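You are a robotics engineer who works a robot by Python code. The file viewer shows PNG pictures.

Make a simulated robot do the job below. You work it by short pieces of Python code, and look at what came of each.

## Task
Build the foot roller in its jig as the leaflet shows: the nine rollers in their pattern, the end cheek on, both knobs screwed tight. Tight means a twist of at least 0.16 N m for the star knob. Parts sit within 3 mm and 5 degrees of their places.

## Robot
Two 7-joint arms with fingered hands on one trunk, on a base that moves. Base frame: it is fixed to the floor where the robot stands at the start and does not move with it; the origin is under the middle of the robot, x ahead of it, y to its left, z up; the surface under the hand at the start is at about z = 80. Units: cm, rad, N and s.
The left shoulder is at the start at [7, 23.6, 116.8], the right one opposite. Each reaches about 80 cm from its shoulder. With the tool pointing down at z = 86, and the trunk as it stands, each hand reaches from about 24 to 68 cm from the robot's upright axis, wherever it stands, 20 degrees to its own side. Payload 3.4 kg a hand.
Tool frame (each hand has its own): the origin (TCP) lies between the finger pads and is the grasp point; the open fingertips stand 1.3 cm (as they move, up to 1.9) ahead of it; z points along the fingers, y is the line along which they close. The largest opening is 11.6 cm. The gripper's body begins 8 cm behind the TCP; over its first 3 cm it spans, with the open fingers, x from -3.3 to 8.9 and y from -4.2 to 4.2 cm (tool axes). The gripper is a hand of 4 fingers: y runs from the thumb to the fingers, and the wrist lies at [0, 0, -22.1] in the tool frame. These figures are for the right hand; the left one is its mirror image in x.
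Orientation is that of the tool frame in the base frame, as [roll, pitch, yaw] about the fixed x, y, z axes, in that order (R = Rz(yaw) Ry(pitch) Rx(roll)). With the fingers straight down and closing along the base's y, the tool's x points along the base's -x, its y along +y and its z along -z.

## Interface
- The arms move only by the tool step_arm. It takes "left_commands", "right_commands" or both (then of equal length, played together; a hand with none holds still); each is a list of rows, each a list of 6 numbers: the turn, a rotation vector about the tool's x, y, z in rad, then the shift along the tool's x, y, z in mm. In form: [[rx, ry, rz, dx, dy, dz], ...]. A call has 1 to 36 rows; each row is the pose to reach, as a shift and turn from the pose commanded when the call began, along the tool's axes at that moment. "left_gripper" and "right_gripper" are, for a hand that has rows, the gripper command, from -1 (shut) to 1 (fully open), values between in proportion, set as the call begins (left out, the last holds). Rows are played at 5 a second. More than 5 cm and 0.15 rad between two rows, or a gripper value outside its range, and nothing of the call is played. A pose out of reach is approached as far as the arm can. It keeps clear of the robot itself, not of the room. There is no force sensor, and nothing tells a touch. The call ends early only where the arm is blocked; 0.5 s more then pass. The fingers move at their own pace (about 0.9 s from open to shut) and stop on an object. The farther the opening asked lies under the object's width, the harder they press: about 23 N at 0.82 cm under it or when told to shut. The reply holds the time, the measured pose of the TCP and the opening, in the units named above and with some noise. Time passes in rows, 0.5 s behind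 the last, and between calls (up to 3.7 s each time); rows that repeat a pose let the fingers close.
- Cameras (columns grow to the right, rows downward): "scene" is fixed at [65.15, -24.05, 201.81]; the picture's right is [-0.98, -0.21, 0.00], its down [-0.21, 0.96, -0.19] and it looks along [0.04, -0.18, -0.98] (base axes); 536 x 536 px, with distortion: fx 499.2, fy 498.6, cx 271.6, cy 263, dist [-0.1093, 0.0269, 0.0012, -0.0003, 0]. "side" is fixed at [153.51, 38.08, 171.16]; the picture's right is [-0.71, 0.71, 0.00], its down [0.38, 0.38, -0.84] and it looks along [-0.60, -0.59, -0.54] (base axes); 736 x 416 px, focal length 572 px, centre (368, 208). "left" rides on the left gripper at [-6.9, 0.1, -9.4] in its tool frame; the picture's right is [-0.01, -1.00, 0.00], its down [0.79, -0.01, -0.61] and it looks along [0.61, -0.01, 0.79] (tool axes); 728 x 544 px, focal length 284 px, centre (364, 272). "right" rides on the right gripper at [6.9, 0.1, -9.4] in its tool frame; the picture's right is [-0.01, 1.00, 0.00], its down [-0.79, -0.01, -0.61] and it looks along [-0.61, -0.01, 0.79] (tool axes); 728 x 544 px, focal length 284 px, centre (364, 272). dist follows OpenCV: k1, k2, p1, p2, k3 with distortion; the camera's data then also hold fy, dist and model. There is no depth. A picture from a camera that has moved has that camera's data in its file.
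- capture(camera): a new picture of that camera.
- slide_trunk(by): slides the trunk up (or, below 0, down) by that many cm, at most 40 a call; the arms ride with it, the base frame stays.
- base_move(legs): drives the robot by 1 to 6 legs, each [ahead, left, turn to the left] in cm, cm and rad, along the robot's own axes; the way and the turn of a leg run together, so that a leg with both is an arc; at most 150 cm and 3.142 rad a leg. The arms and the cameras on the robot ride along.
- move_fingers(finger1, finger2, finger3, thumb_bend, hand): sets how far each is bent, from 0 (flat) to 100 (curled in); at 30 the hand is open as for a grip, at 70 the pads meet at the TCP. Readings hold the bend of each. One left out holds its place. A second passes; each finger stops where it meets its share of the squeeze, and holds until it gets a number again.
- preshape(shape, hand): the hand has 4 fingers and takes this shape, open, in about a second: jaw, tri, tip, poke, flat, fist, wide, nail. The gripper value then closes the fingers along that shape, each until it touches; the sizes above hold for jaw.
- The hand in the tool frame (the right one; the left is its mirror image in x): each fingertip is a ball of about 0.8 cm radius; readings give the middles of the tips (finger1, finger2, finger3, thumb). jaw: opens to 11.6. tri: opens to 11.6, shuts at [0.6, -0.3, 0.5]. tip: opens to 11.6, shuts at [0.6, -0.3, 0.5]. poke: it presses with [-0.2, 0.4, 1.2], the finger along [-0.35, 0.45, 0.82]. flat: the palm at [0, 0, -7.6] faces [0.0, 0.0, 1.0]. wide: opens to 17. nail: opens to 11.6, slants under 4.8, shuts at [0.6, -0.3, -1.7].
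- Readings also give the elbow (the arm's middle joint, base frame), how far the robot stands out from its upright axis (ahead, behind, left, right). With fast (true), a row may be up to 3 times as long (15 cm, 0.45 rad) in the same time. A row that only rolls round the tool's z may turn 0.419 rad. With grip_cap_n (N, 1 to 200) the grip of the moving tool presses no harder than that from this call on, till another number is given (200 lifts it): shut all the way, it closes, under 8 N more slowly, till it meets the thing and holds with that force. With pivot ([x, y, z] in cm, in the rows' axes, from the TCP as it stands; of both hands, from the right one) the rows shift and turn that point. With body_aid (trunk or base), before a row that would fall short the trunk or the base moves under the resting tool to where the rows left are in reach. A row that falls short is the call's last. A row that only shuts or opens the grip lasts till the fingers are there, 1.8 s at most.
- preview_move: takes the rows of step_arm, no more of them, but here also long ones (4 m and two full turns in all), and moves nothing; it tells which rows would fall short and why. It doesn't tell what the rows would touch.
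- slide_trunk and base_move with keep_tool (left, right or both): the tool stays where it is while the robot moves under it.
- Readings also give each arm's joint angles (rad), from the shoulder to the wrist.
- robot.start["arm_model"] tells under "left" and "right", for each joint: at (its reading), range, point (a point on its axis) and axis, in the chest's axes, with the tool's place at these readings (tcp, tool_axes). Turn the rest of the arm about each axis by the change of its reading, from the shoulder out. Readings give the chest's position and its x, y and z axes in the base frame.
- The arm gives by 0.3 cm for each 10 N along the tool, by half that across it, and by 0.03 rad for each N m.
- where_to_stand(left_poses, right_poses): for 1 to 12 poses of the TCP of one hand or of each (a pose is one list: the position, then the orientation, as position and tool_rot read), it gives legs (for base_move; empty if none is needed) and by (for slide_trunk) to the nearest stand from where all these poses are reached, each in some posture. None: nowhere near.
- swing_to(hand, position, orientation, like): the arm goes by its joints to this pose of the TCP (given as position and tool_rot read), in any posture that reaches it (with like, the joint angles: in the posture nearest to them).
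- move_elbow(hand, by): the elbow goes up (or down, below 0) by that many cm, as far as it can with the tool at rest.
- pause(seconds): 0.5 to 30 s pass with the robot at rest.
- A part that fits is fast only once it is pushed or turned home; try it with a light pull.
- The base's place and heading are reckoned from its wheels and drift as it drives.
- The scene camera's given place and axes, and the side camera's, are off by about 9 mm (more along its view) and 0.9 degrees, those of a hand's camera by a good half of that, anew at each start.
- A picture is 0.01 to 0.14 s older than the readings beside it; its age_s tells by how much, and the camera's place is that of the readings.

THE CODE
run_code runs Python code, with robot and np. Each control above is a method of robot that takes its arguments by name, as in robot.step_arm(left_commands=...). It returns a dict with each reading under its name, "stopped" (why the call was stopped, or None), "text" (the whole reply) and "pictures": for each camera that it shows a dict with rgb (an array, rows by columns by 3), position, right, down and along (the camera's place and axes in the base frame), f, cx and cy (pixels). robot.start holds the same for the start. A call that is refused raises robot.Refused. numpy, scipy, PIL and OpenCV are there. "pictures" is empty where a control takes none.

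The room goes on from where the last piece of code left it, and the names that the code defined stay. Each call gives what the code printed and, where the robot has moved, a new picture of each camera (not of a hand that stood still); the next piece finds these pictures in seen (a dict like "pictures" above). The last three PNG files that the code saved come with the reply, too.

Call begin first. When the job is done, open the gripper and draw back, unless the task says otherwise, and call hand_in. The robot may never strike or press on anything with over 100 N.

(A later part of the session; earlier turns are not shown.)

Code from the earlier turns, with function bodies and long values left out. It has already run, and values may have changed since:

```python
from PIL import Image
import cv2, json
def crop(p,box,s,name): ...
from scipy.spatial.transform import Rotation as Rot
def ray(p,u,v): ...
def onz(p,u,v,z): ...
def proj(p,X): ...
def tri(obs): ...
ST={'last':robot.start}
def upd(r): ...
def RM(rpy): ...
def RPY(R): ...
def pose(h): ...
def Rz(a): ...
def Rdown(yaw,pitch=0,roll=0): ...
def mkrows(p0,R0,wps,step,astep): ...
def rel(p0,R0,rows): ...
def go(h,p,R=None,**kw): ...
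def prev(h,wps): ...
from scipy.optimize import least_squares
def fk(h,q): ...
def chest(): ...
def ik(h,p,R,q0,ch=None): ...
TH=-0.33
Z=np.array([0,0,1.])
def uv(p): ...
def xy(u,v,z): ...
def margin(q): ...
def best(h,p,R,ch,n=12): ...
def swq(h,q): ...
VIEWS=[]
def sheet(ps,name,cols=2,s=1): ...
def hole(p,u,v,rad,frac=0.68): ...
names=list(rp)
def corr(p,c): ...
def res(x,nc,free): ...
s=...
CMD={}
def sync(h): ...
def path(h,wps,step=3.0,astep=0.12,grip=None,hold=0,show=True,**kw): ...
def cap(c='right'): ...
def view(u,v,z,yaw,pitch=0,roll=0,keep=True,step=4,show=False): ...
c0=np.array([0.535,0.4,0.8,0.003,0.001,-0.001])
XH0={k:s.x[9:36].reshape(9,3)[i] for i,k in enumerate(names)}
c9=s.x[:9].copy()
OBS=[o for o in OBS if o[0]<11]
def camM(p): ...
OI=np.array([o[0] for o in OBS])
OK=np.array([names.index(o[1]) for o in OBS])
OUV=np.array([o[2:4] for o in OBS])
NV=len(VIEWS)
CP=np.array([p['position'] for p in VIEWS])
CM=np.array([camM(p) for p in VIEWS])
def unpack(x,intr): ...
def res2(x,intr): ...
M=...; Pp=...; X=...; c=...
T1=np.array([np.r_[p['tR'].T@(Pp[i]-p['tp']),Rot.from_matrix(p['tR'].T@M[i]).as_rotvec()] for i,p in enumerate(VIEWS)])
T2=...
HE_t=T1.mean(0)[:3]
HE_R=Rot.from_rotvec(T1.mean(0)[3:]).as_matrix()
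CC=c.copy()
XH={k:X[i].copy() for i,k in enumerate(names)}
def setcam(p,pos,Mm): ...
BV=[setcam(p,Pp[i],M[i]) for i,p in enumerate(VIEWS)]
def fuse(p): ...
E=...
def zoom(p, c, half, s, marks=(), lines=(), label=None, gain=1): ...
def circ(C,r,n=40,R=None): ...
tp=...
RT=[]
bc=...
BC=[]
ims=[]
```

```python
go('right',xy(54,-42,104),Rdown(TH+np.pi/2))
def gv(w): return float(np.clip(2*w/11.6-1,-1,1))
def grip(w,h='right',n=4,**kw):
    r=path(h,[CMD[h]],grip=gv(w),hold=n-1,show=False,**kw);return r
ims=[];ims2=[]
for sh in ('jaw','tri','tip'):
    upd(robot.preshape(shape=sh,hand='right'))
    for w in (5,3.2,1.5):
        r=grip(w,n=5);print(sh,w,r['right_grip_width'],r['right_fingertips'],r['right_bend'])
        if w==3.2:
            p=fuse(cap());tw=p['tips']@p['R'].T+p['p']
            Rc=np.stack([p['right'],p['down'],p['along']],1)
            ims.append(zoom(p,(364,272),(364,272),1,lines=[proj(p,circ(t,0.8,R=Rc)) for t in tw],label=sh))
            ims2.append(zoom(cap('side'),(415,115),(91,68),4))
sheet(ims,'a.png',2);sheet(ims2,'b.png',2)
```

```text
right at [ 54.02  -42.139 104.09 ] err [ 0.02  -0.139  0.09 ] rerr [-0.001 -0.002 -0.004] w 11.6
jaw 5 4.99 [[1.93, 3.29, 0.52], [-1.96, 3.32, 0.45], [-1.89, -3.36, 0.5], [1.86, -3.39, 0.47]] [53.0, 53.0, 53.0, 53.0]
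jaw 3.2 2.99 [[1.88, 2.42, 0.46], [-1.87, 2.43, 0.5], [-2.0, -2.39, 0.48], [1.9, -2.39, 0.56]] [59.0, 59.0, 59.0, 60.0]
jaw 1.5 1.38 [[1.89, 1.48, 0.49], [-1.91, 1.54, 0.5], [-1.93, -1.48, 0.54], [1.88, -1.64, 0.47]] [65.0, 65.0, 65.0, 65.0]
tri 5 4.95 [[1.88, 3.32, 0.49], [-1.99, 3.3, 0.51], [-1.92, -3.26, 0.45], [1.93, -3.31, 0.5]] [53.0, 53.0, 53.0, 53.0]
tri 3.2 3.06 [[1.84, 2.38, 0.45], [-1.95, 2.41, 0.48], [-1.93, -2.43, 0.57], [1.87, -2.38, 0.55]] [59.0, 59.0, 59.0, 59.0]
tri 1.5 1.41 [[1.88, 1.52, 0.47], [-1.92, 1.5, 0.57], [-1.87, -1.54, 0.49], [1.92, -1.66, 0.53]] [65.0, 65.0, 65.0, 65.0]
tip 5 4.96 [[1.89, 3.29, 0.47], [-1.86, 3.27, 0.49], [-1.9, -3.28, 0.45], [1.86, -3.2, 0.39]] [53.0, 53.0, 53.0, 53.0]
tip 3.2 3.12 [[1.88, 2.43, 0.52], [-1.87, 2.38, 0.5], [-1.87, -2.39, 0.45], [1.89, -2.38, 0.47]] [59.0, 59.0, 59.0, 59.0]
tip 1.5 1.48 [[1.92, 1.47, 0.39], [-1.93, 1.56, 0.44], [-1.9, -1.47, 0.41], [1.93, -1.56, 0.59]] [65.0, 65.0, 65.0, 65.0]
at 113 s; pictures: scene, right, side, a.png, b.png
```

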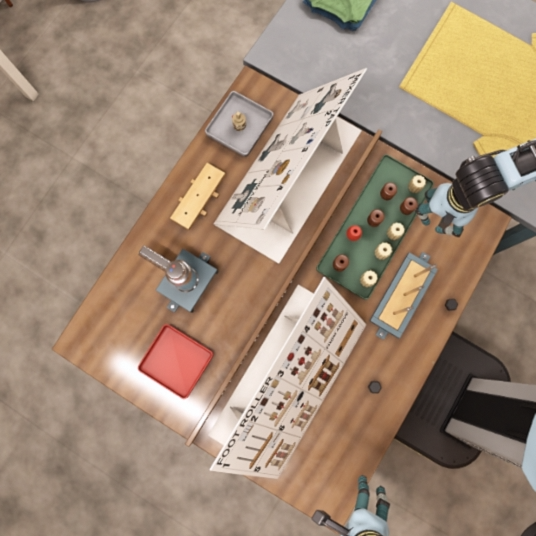

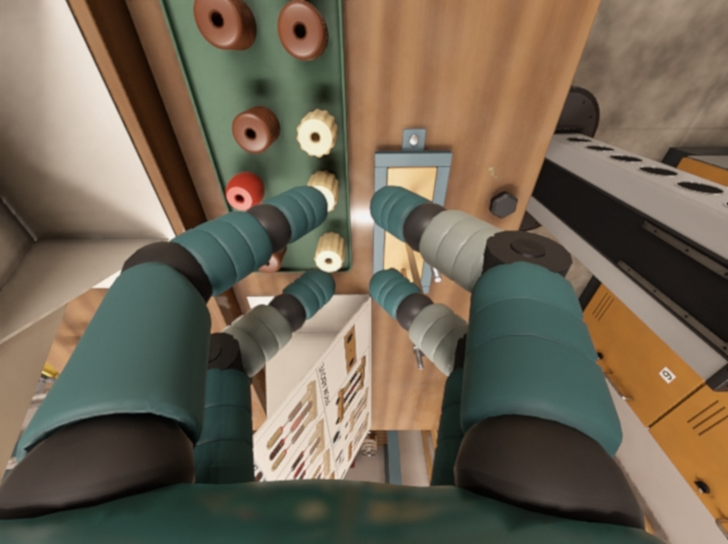

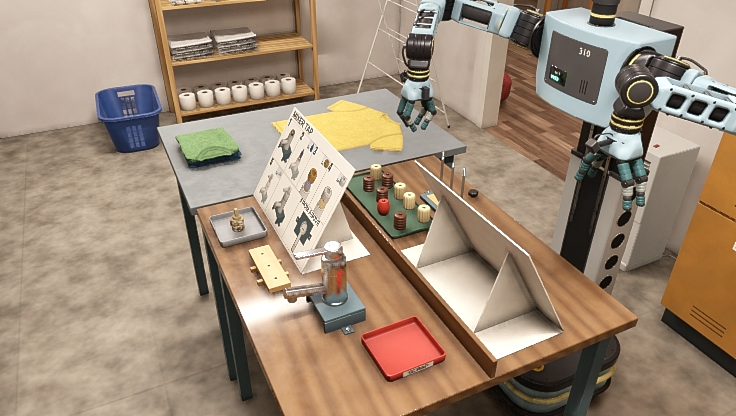

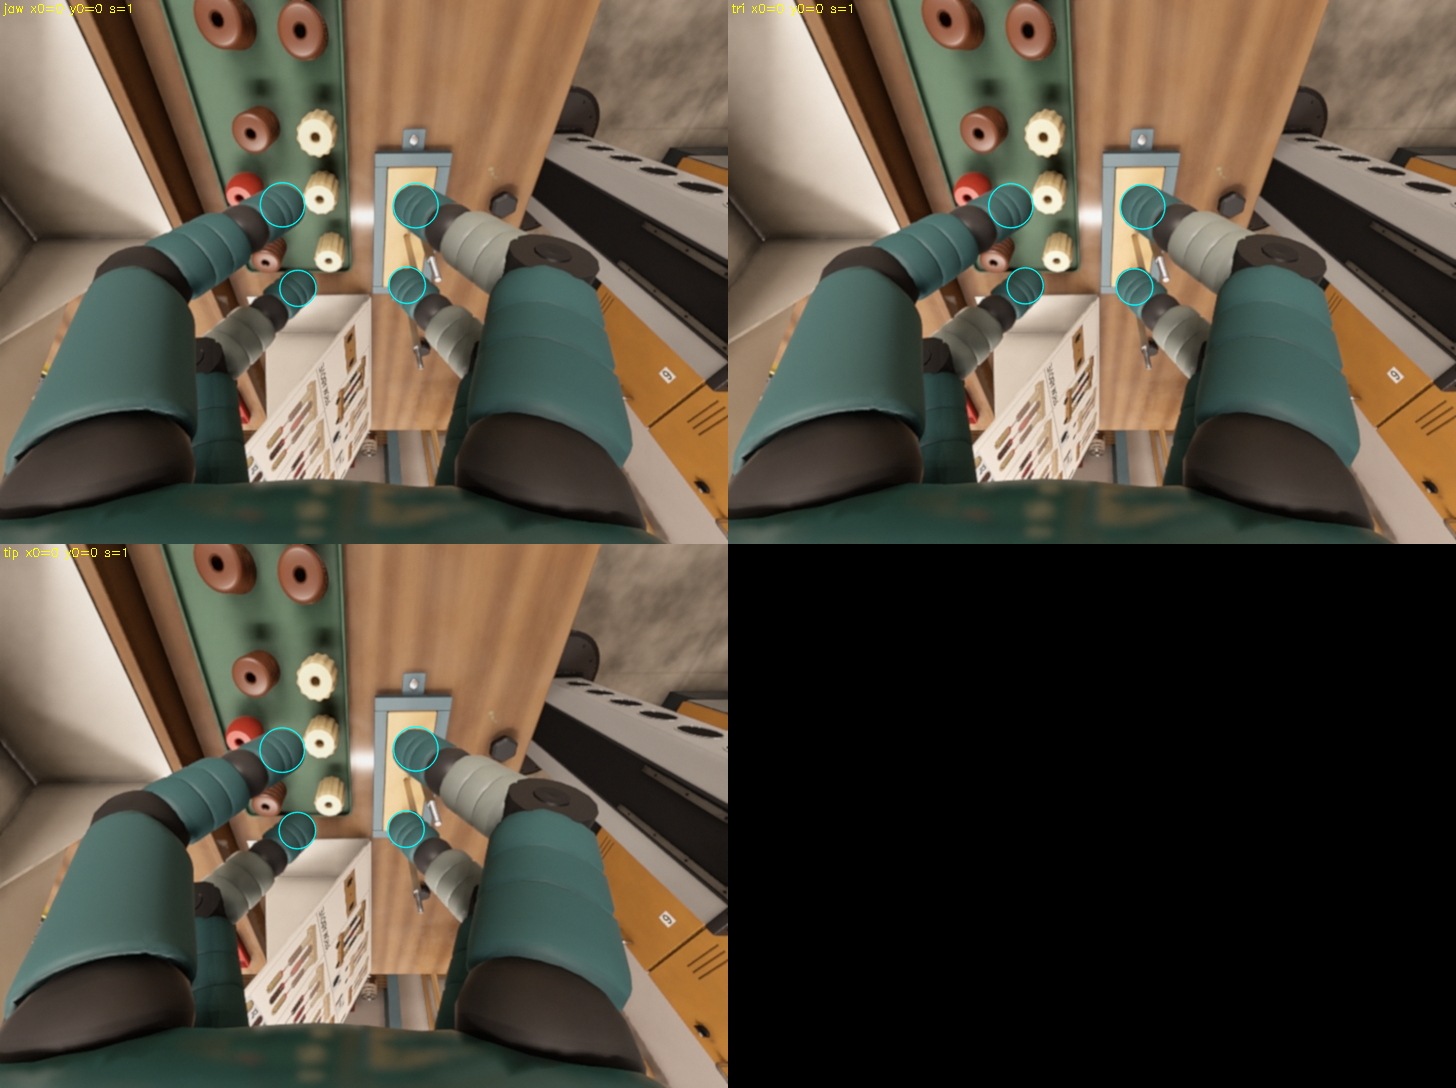

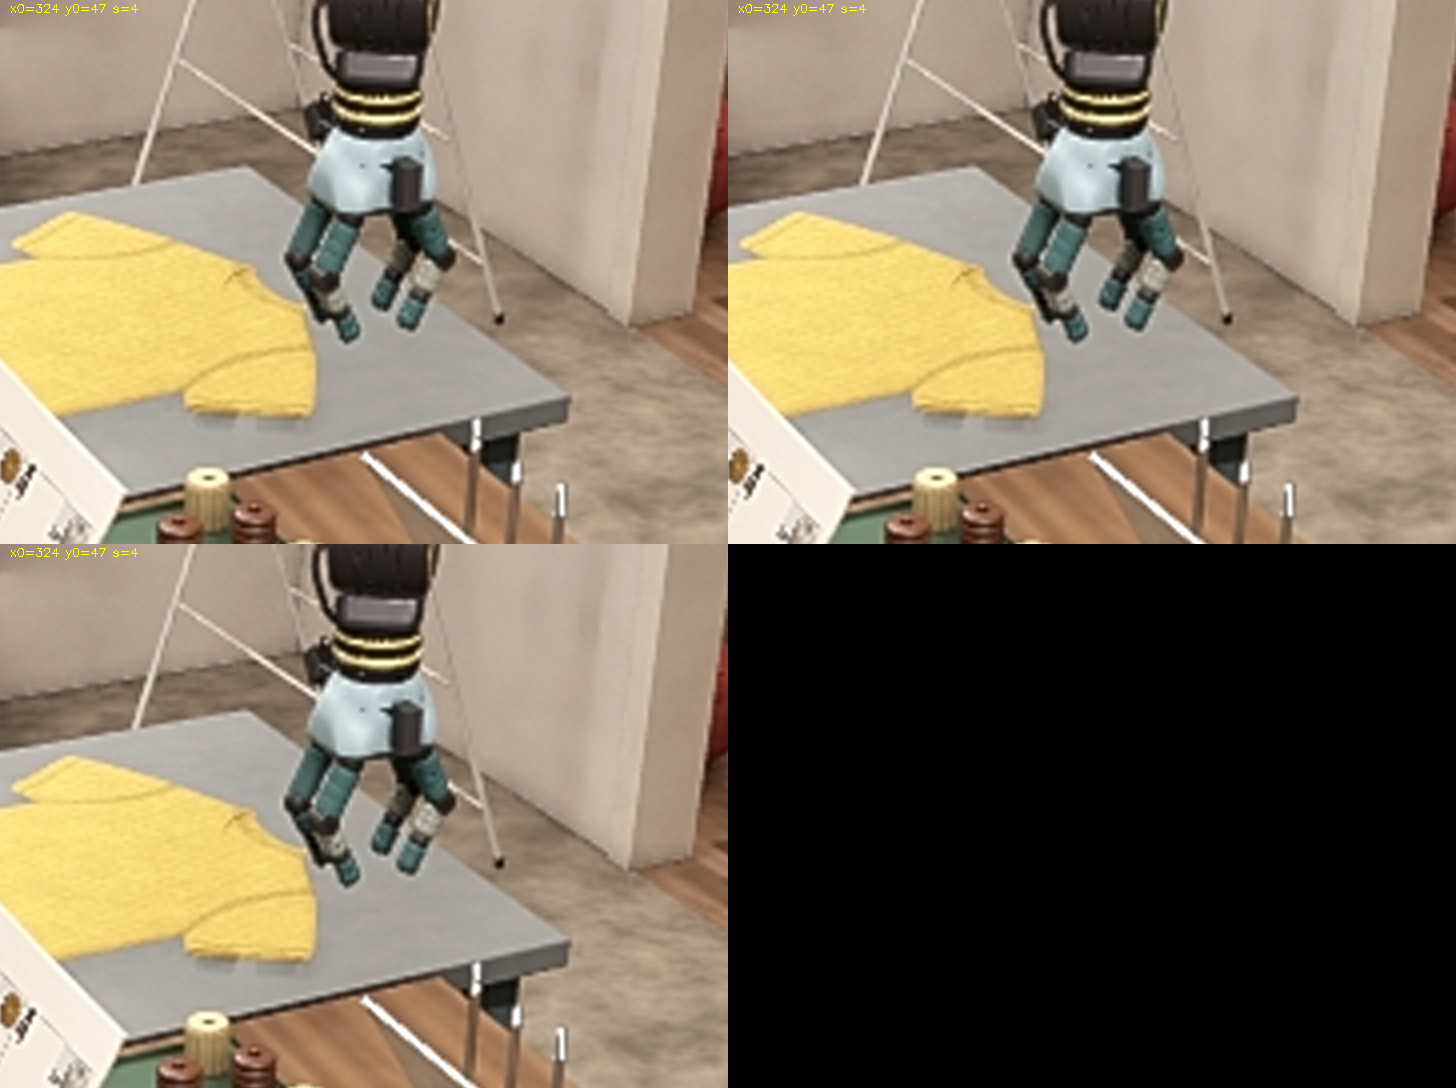

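```python
upd(robot.preshape(shape='jaw',hand='right'));grip(2.8)
TC=dict(position=HE_t,right=HE_R[:,0],down=HE_R[:,1],along=HE_R[:,2],f=284.5,cx=363.5,cy=271.5)
def onx(u,v,x):
    o,d=ray(TC,u,v);return o+d*(x-o[0])/d[0]
for u,v in [(248,226),(142,278),(445,224),(548,272)]: print(onx(u,v,1.9))
print('divider',uv(tri([(BV[0],300,402),(BV[2],300,366)])[0]) if 0 else '')
Xd,e=tri([(BV[2],229,366),(BV[3],88,172),(BV[9],350,397),(BV[16],(1036-1019)/.7,(482-381)/.7)]);print(uv(Xd),e)
def fing(w):
    y=w/2+0.8;pts=[]
    for sx in(-1.9,1.9):
        for sy in(-1,1):
            for t in np.linspace(0,1,12): pts.append([sx,sy*(y+t*2.7),0.5-t*3.6,0.8+0.25*t])
    return np.array(pts)
def clear(k,left,yaw,w,depth):
    R=Rdown(TH+yaw);F=fing(w);W=F[:,:3]@R.T+XH[k]+Z*(0.5-depth);best=9
    for j in left:
        if j==k:continue
        d=W-XH[j];rr_=np.maximum(np.hypot(d[:,0],d[:,1])-1.72,0);dz=np.maximum(d[:,2],0)
        best=min(best,(np.hypot(rr_,dz)-F[:,3]).min())
    return best
order=['L4','D4','L3','D3','R','D1','L2','D2','L1'];left=list(order)
for k in order:
    print(k,[round(clear(k,left,y,2.8,2.2 if k=='R' else 1.3),2) for y in (1.17,1.37,1.57,1.77,1.97)]);left.remove(k)
```

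```text
[ 1.9   -3.091 -1.073]
[ 1.9   -4.821 -3.697]
[ 1.9    3.141 -1.025]
[ 1.9    5.091 -3.552]
divider 
[ 74.445 -63.304  84.254] [0.1706333841214608, 0.11267398365873864, 0.22734188600645935, 0.057975361333447245]
L4 [np.float64(0.94), np.float64(1.12), np.float64(1.58), np.float64(1.21), np.float64(0.96)]
D4 [np.float64(2.76), np.float64(3.42), np.float64(3.95), np.float64(3.88), np.float64(3.48)]
L3 [np.float64(1.21), np.float64(1.66), np.float64(2.01), np.float64(1.52), np.float64(0.99)]
D3 [np.float64(-0.32), np.float64(0.09), np.float64(0.3), np.float64(-0.19), np.float64(-0.41)]
R [np.float64(4.26), np.float64(3.48), np.float64(2.9), np.float64(2.66), np.float64(2.8)]
D1 [np.float64(-0.07), np.float64(0.37), np.float64(0.28), np.float64(-0.11), np.float64(-0.27)]
L2 [np.float64(2.28), np.float64(2.9), np.float64(3.4), np.float64(3.11), np.float64(2.57)]
D2 [np.float64(0.87), np.float64(1.49), np.float64(1.99), np.float64(2.25), np.float64(1.72)]
L1 [9, 9, 9, 9, 9]
at 116 s; pictures: scene, right, side
```

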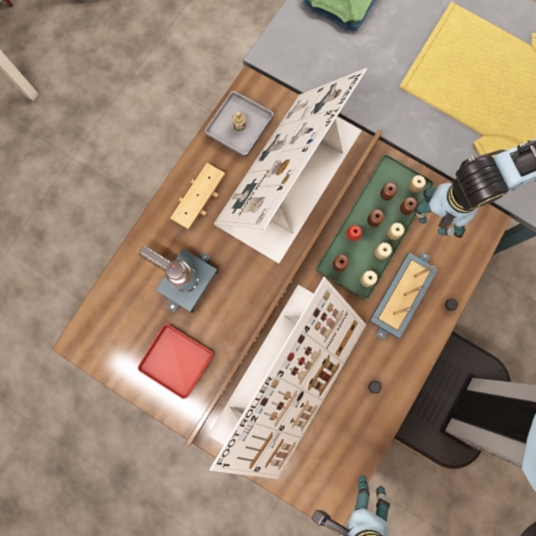

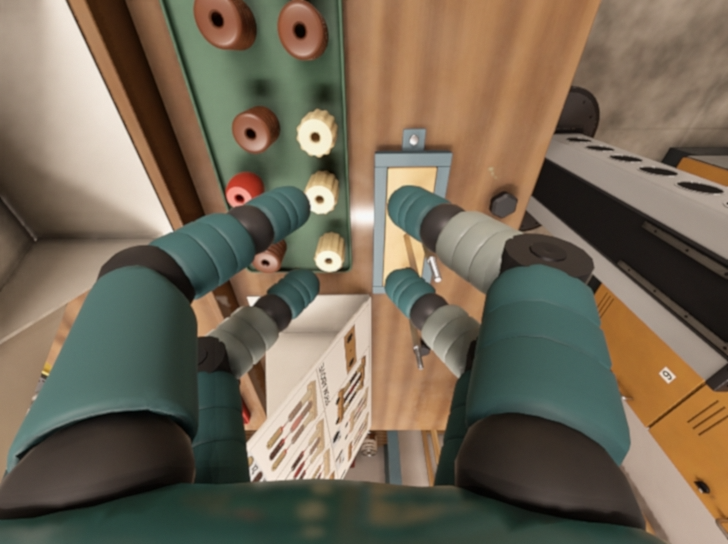

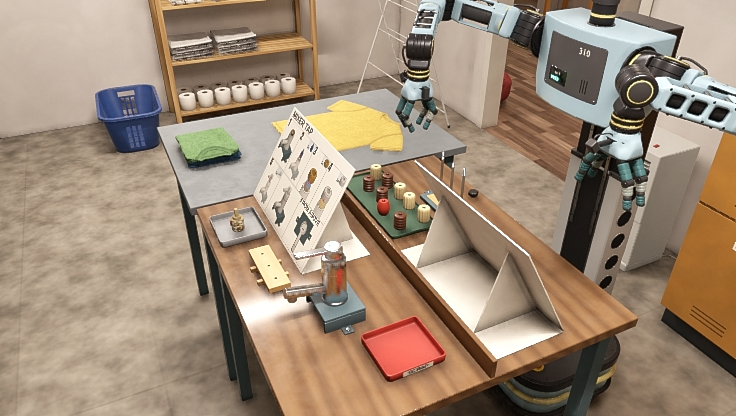

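```python
RG=Rdown(TH+np.pi/2)
BIAS=[np.array(xy(-0.06,-0.07,0.04)),xy(0.001,-0.004,0)]
def look(): return fuse(cap())
def goT(p,R=None,**kw):
    # go so that the true pose (by the running bias) is p,R
    R=RG if R is None else R
    return go('right',np.array(p)-BIAS[0],Rot.from_rotvec(-BIAS[1]).as_matrix()@R,show=False,**kw)
def measure(p,g=0.7):
    BIAS[0]=(1-g)*BIAS[0]+g*(p['p']-p['cp']);BIAS[1]=(1-g)*BIAS[1]+g*Rot.from_matrix(p['R']@p['cR'].T).as_rotvec()
def rollerlines(p,top,R=np.eye(3),h=4.4,r=1.7): return [proj(p,circ(top,r,R=R)),proj(p,circ(top,.45,R=R)),proj(p,circ(top-R[:,2]*h,r,R=R))]
k='L4';T=XH[k].copy()
goT(np.r_[T[:2],103],step=4);goT(T+Z*3.0,step=3,hold=2)
p=look();measure(p);print(uv(p['p']-T))
u,v=proj(p,T)[0];dep=(T-p['position'])@p['along'];u2,v2,r2=hole(p,u,v,.45*284.5/dep);print(u,v,u2,v2,uv(onz(p,u2,v2,T[2])-T))
Image.fromarray(zoom(p,(350,230),130,3.5,lines=rollerlines(p,T))).save('a.png')
```

```text
[-0.074 -0.007  3.027]
350.4534233546222 220.30852099272775 350.58554900988065 220.49967289169956 [-0.006  0.01   0.   ]
at 119 s; pictures: scene, right, side, a.png
```

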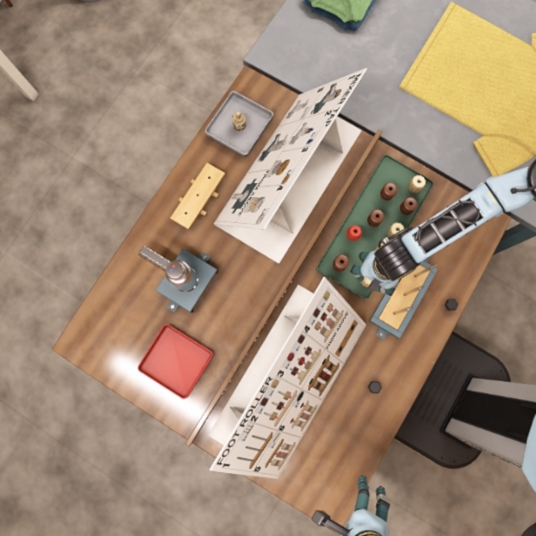

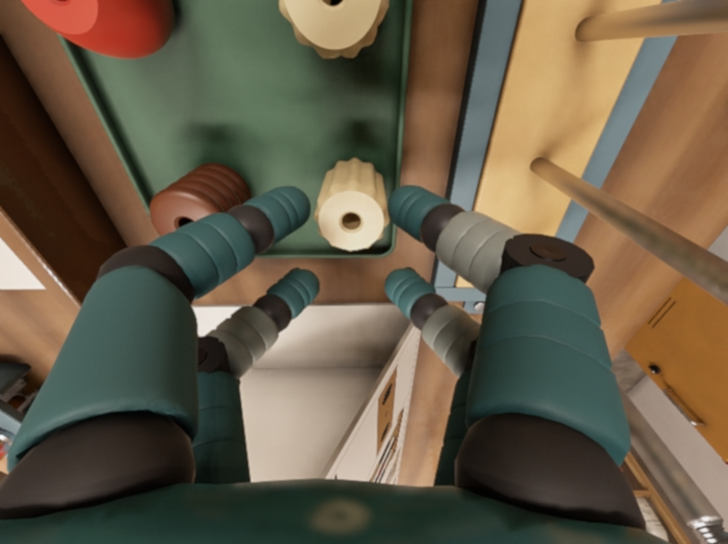

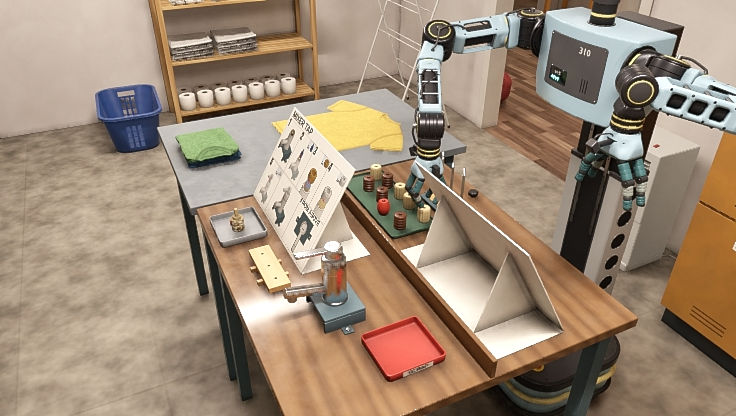

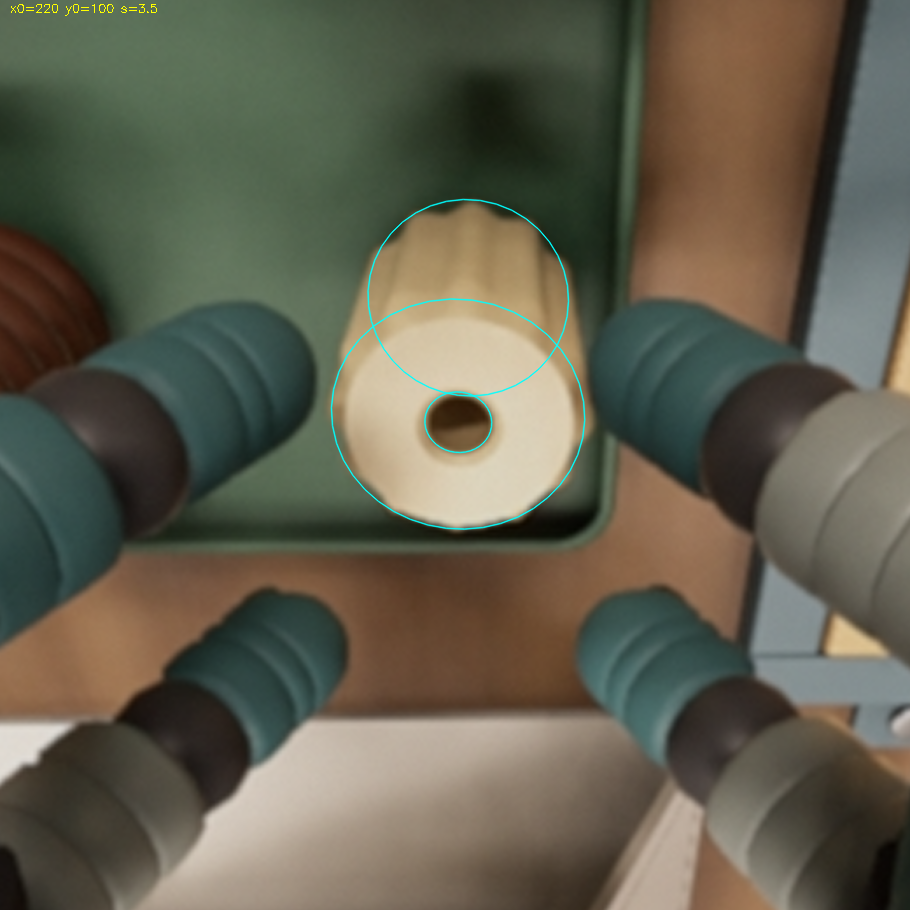

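```python
grip(3.3,n=2)
goT(T-Z*0.8,step=1.0,hold=1)
p0=look();print(uv(p0['p']-T))
r=grip(0,n=7,grip_cap_n=10);print(r['right_grip_width'],r['right_fingertips'])
p1=look()
goT(T+Z*6,step=1.2,hold=1)
p2=look();print(ST['last']['right_grip_width'],ST['last']['right_fingertips'])
top_t=p0['R'].T@(T-p0['p']);print(top_t)
ims=[]
for p in (p0,p1,p2):
    tw=p['p']+p['R']@top_t;u,v=proj(p,tw)[0];print(u,v,hole(p,u,v,.45*284.5/((tw-p['position'])@p['along'])))
    ims.append(zoom(p,(350,250),100,2.6,lines=rollerlines(p,tw)))
sheet(ims,'a.png',3)
```

```text
[ 0.156  0.048 -0.831]
1.28 [[1.88, 1.19, 0.28], [-1.88, 1.06, 0.42], [-1.86, -0.93, 0.27], [1.97, -1.39, 0.4]]
1.23 [[1.88, 1.19, 0.28], [-1.88, 1.06, 0.42], [-1.92, -0.79, 0.35], [1.87, -1.32, 0.31]]
[ 0.049  0.157 -0.831]
352.7145704727013 267.9143718719216 (np.float64(351.41346716189076), np.float64(267.3645174278357), np.float64(11.460480652511334))
352.7145704727012 267.9143718719219 (np.float64(347.6143946977169), np.float64(268.1656075009542), np.float64(11.86056808611413))
352.7145704727013 267.91437187192173 (np.float64(347.86296334206736), np.float64(268.6848576460355), np.float64(11.495146432388154))
at 126 s; pictures: scene, right, side, a.png
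```

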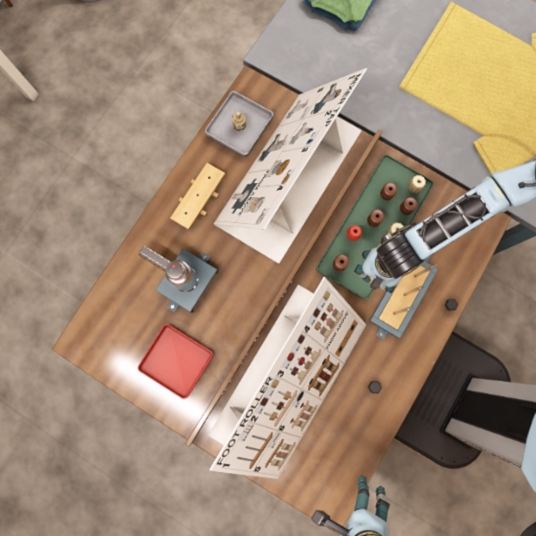

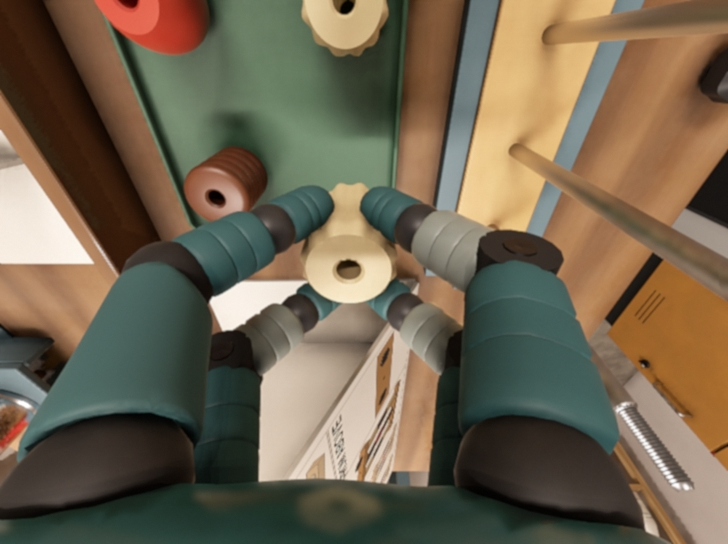

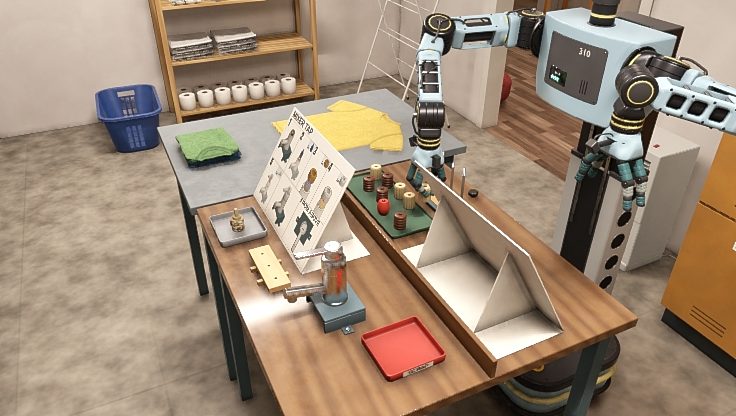

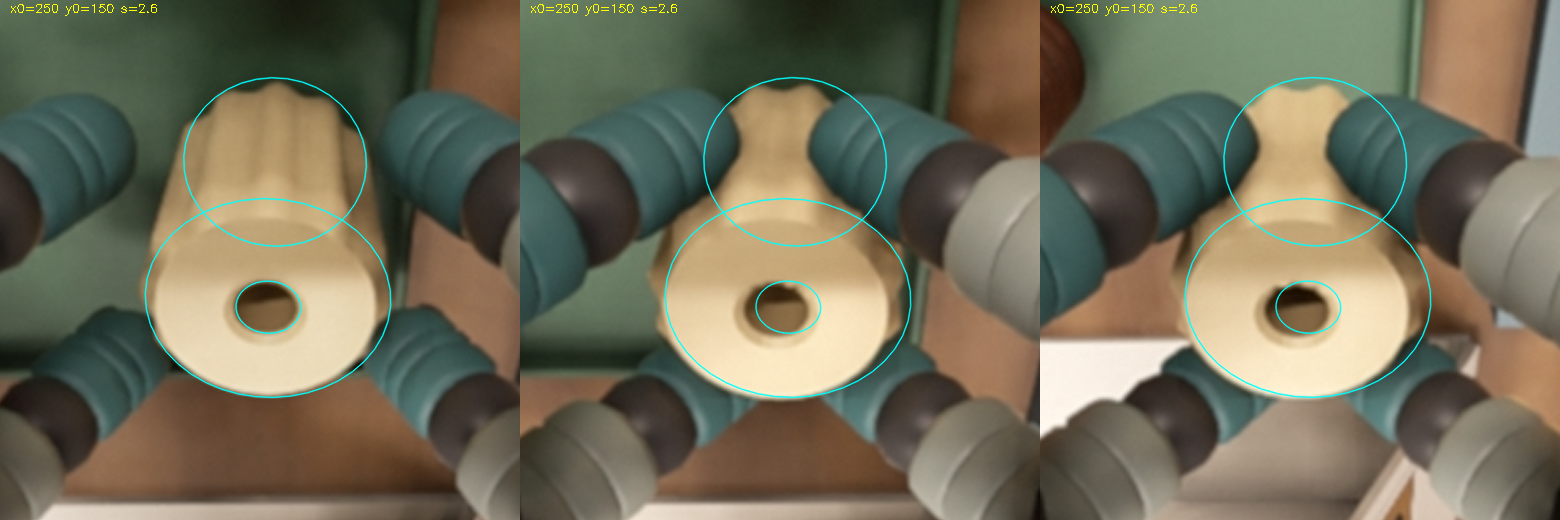

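```python
def inhand(p,z):
    # roller top-hole centre in the tool frame, assuming its height z
    u,v=proj(TC,[0,0,z])[0];dep=(np.array([0,0,z])-HE_t)@HE_R[:,2]
    u,v,r=hole(p,u,v,.45*284.5/dep);o,d=ray(TC,u,v);return o+d*(z-o[2])/d[2],(u,v,r)
def rodlines(p,j,z0=81.3,r=0.3):
    t=RT[j];d=t-p['position'];n=np.cross(d,Z);n/=np.linalg.norm(n)
    return [(proj(p,[t+n*r*s_,np.r_[t[:2],z0]+n*r*s_]),(255,0,255)) for s_ in(-1,1)]
print([inhand(p,-0.83)[0] for p in (p0,p1,p2)])
j=2
goT(np.r_[T[:2],103],step=3);goT(np.r_[RT[j][:2],103],step=3,hold=1);measure(look())
goT(RT[j]+Z*4.2,step=1,hold=1);p=look();measure(p);print(uv(p['p']-RT[j]),inhand(p,-.83))
Image.fromarray(zoom(p,(350,170),(130,170),3.2,lines=rodlines(p,0)+rodlines(p,1)+rodlines(p,2)+[proj(p,circ(t,.25)) for t in RT])).save('a.png')
```

```text
[array([ 0.073,  0.111, -0.83 ]), array([ 0.039, -0.028, -0.83 ]), array([ 0.015, -0.02 , -0.83 ])]
[0.101 0.176 4.196] (array([-0.555, -0.148, -0.83 ]), (np.float64(345.0504439121681), np.float64(280.91530722595843), np.float64(15.840696391013228)))
at 130 s; pictures: scene, right, side, a.png
```

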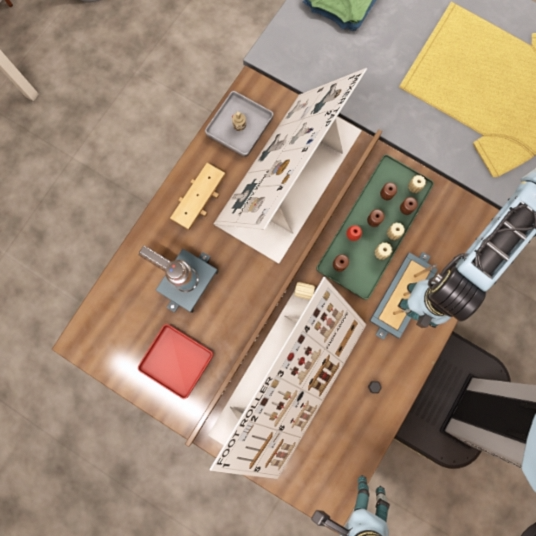

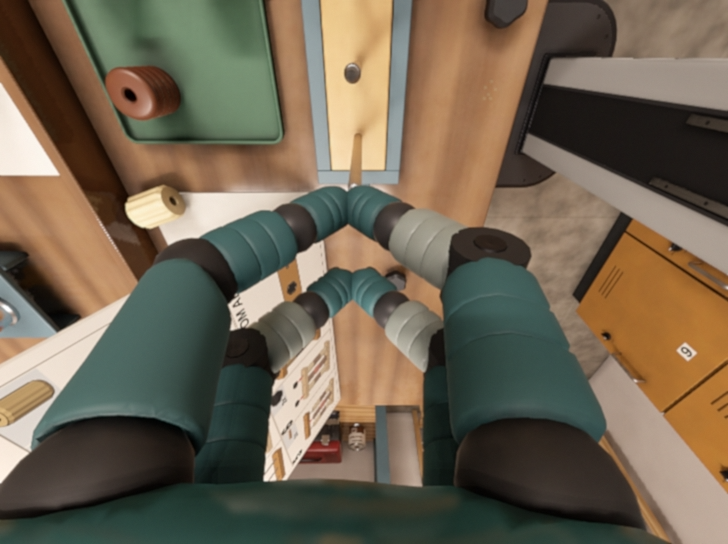

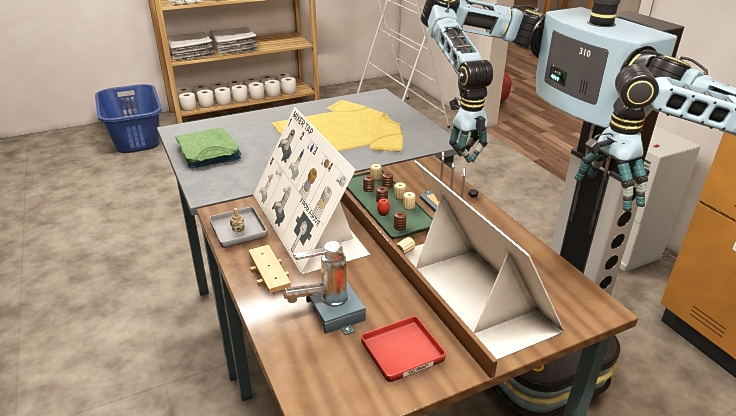

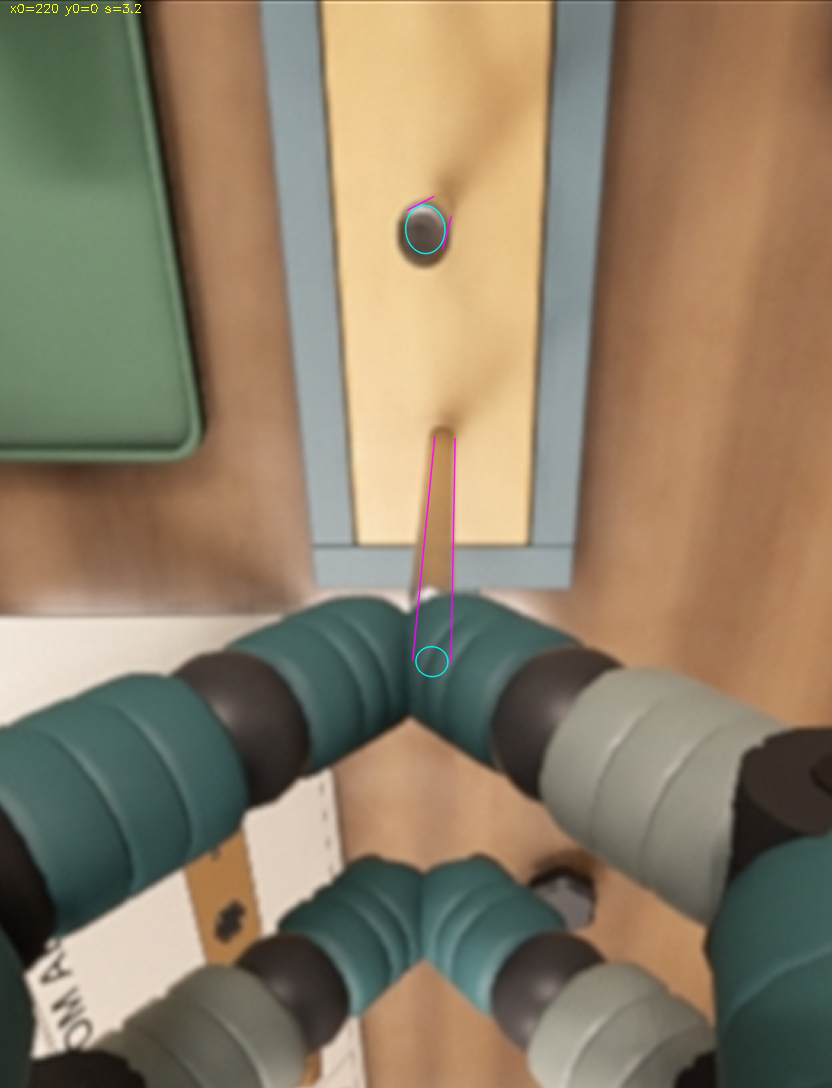

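```python
print(ST['last']['right_grip_width'],ST['last']['right_fingertips'])
pa=p
goT(xy(50,-28,104),step=3,grip=gv(9));
goT(xy(62,-32,102),step=3,hold=1);pb=look()
goT(xy(66,-31,97),Rdown(TH+np.pi/2,-0.15),step=3,hold=1);pc=look()
for k in names:
    out=[]
    for p in (pb,pc):
        u,v=proj(p,XH[k])[0]
        if 12<u<716 and 12<v<400:
            u2,v2,r2=hole(p,u,v,.45*284.5/((XH[k]-p['position'])@p['along']));out.append(uv(onz(p,u2,v2,XH[k][2])-XH[k])[:2])
    print(k,out)
sheet([pb,pc],'a.png')
Image.fromarray(zoom(cap('scene'),(320,290),50,8)).save('b.png')
```

```text
0.02 [[1.86, 0.52, 0.5], [-1.89, 0.59, 0.54], [-1.9, -0.52, 0.48], [1.9, -0.67, 0.42]]
L1 []
D1 []
D2 []
D3 []
L2 []
R [array([0.079, 0.073]), array([0.118, 0.009])]
L3 [array([0.071, 0.068]), array([0.156, 0.001])]
D4 [array([0.087, 0.084]), array([ 0.123, -0.017])]
L4 [array([0.713, 0.228]), array([-0.527,  0.153])]
at 134 s; pictures: scene, right, side, a.png, b.png
```

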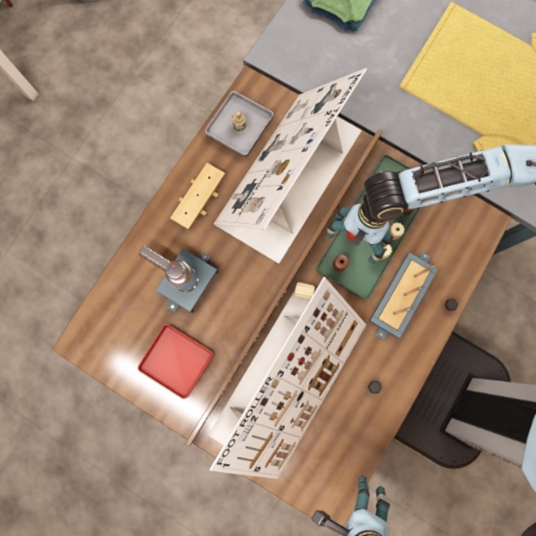

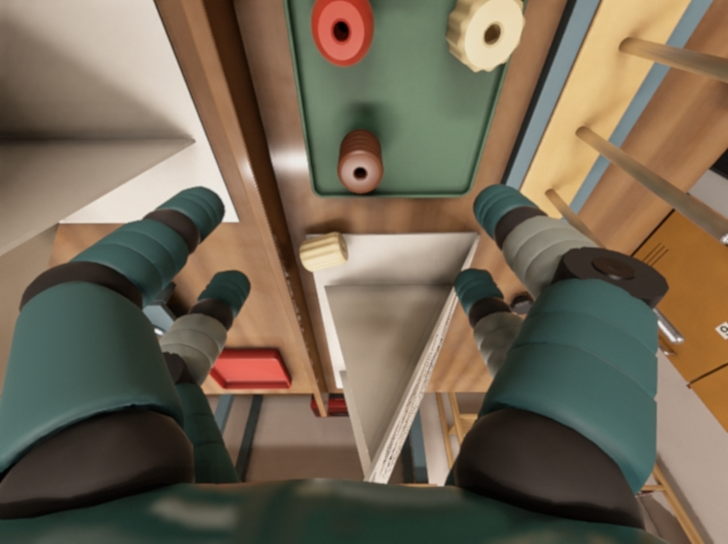

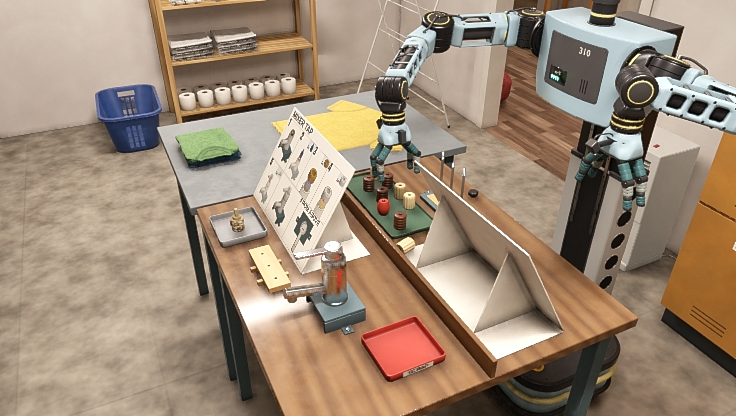

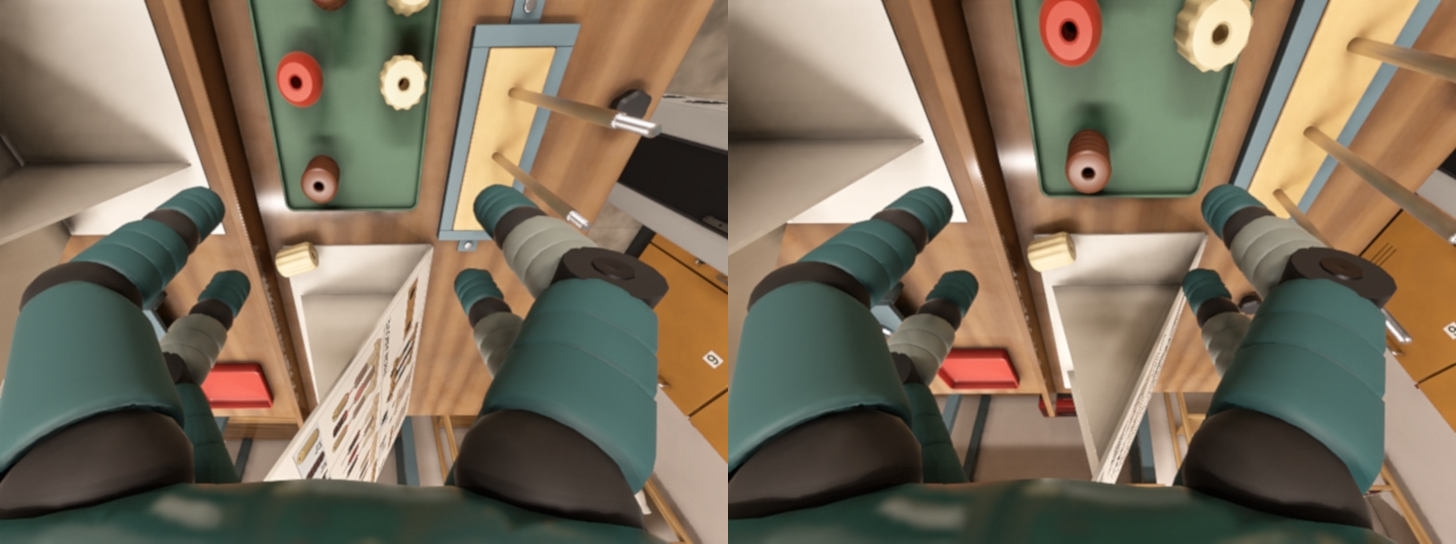

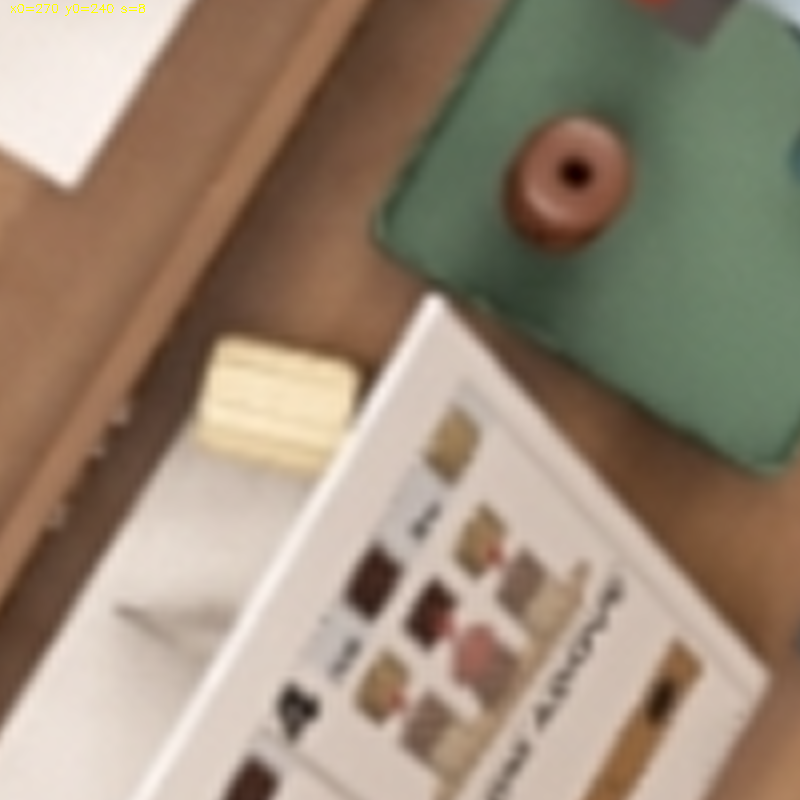

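```python
def above(k,dz=3.0,off=(0,0,0),R=None,w=3.3):
    R=RG if R is None else R
    T=XH[k].copy();o=R@np.array(off,float)
    goT(np.r_[(T-o)[:2],max(92,CMD['right'][0][2])],R,step=3,grip=gv(w));goT(T-o+Z*dz,R,step=2.5,hold=2)
    p=look();measure(p)
    u,v=proj(p,T)[0];dep=(T-p['position'])@p['along'];u2,v2,r2=hole(p,u,v,.45*284.5/dep);d=onz(p,u2,v2,T[2])-T
    print(k,'seen off',uv(d),'pose err',uv(p['p']-T+o-Z*dz));return T+d,p
T,p=above('L3')
goT(T-Z*1.6,step=1.0,hold=2);p0=look();print(uv(p0['p']-T),inhand(p0,-1.6))
def st(): r=ST['last'];print(r['clock'],r['right_grip_width'],r['right_fingertips'],r['right_bend'])
ims=[zoom(p0,(350,250),100,2)]
for w in (1.8,1.4,1.0):
    grip(w,n=5,grip_cap_n=10);st();p=look();print(inhand(p,-1.6)[0]);ims.append(zoom(p,(350,250),100,2))
goT(T-Z*1.2,step=1.0,hold=1);st()
for i in range(4):
    upd(robot.pause(seconds=3));st();p=look();print(inhand(p,-1.6)[0]);ims.append(zoom(p,(350,250),100,2))
sheet(ims,'a.png',4)
```

```text
L3 seen off [0.047 0.037 0.   ] pose err [ 0.023 -0.054 -0.015]
[-0.103  0.033 -1.569] (array([ 0.025,  0.014, -1.6  ]), (np.float64(347.8563007941413), np.float64(281.9221604815071), np.float64(11.99400576067841)))
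141.0 1.9 [[1.91, 1.39, 0.28], [-1.91, 1.28, 0.27], [-1.93, -1.43, 0.31], [1.82, -1.5, 0.28]] [67.0, 67.0, 66.0, 63.0]
[-0.072 -0.064 -1.6  ]
142.1 1.91 [[1.93, 1.23, 0.31], [-1.91, 1.19, 0.21], [-1.89, -1.24, 0.24], [1.88, -1.33, 0.27]] [68.0, 68.0, 67.0, 64.0]
[-0.097 -0.103 -1.6  ]
143.3 1.9 [[1.93, 1.23, 0.31], [-1.91, 1.19, 0.21], [-1.89, -1.24, 0.24], [1.88, -1.33, 0.27]] [68.0, 68.0, 67.0, 64.0]
[-0.091 -0.104 -1.6  ]
144.2 1.78 [[1.93, 1.23, 0.31], [-1.91, 1.19, 0.21], [-1.89, -1.24, 0.24], [1.91, -1.34, 0.29]] [68.0, 68.0, 67.0, 65.0]
147.2 1.79 [[1.93, 1.23, 0.31], [-2.0, 1.24, 0.28], [-1.89, -1.24, 0.24], [1.91, -1.34, 0.29]] [68.0, 68.0, 67.0, 65.0]
[-0.089 -0.094 -1.6  ]
150.2 1.72 [[1.9, 1.28, 0.37], [-2.0, 1.24, 0.28], [-1.89, -1.24, 0.24], [1.91, -1.34, 0.29]] [67.0, 68.0, 68.0, 65.0]
[-0.073 -0.038 -1.6  ]
153.2 1.75 [[1.9, 1.28, 0.37], [-2.0, 1.24, 0.28], [-1.89, -1.24, 0.24], [1.91, -1.34, 0.29]] [67.0, 68.0, 68.0, 65.0]
[-0.072 -0.04  -1.6  ]
156.2 1.69 [[1.94, 1.17, 0.27], [-2.0, 1.24, 0.28], [-1.89, -1.24, 0.24], [1.93, -1.35, 0.28]] [68.0, 68.0, 67.0, 65.0]
[-0.067 -0.09  -1.6  ]
at 156 s; pictures: scene, right, side, a.png
```

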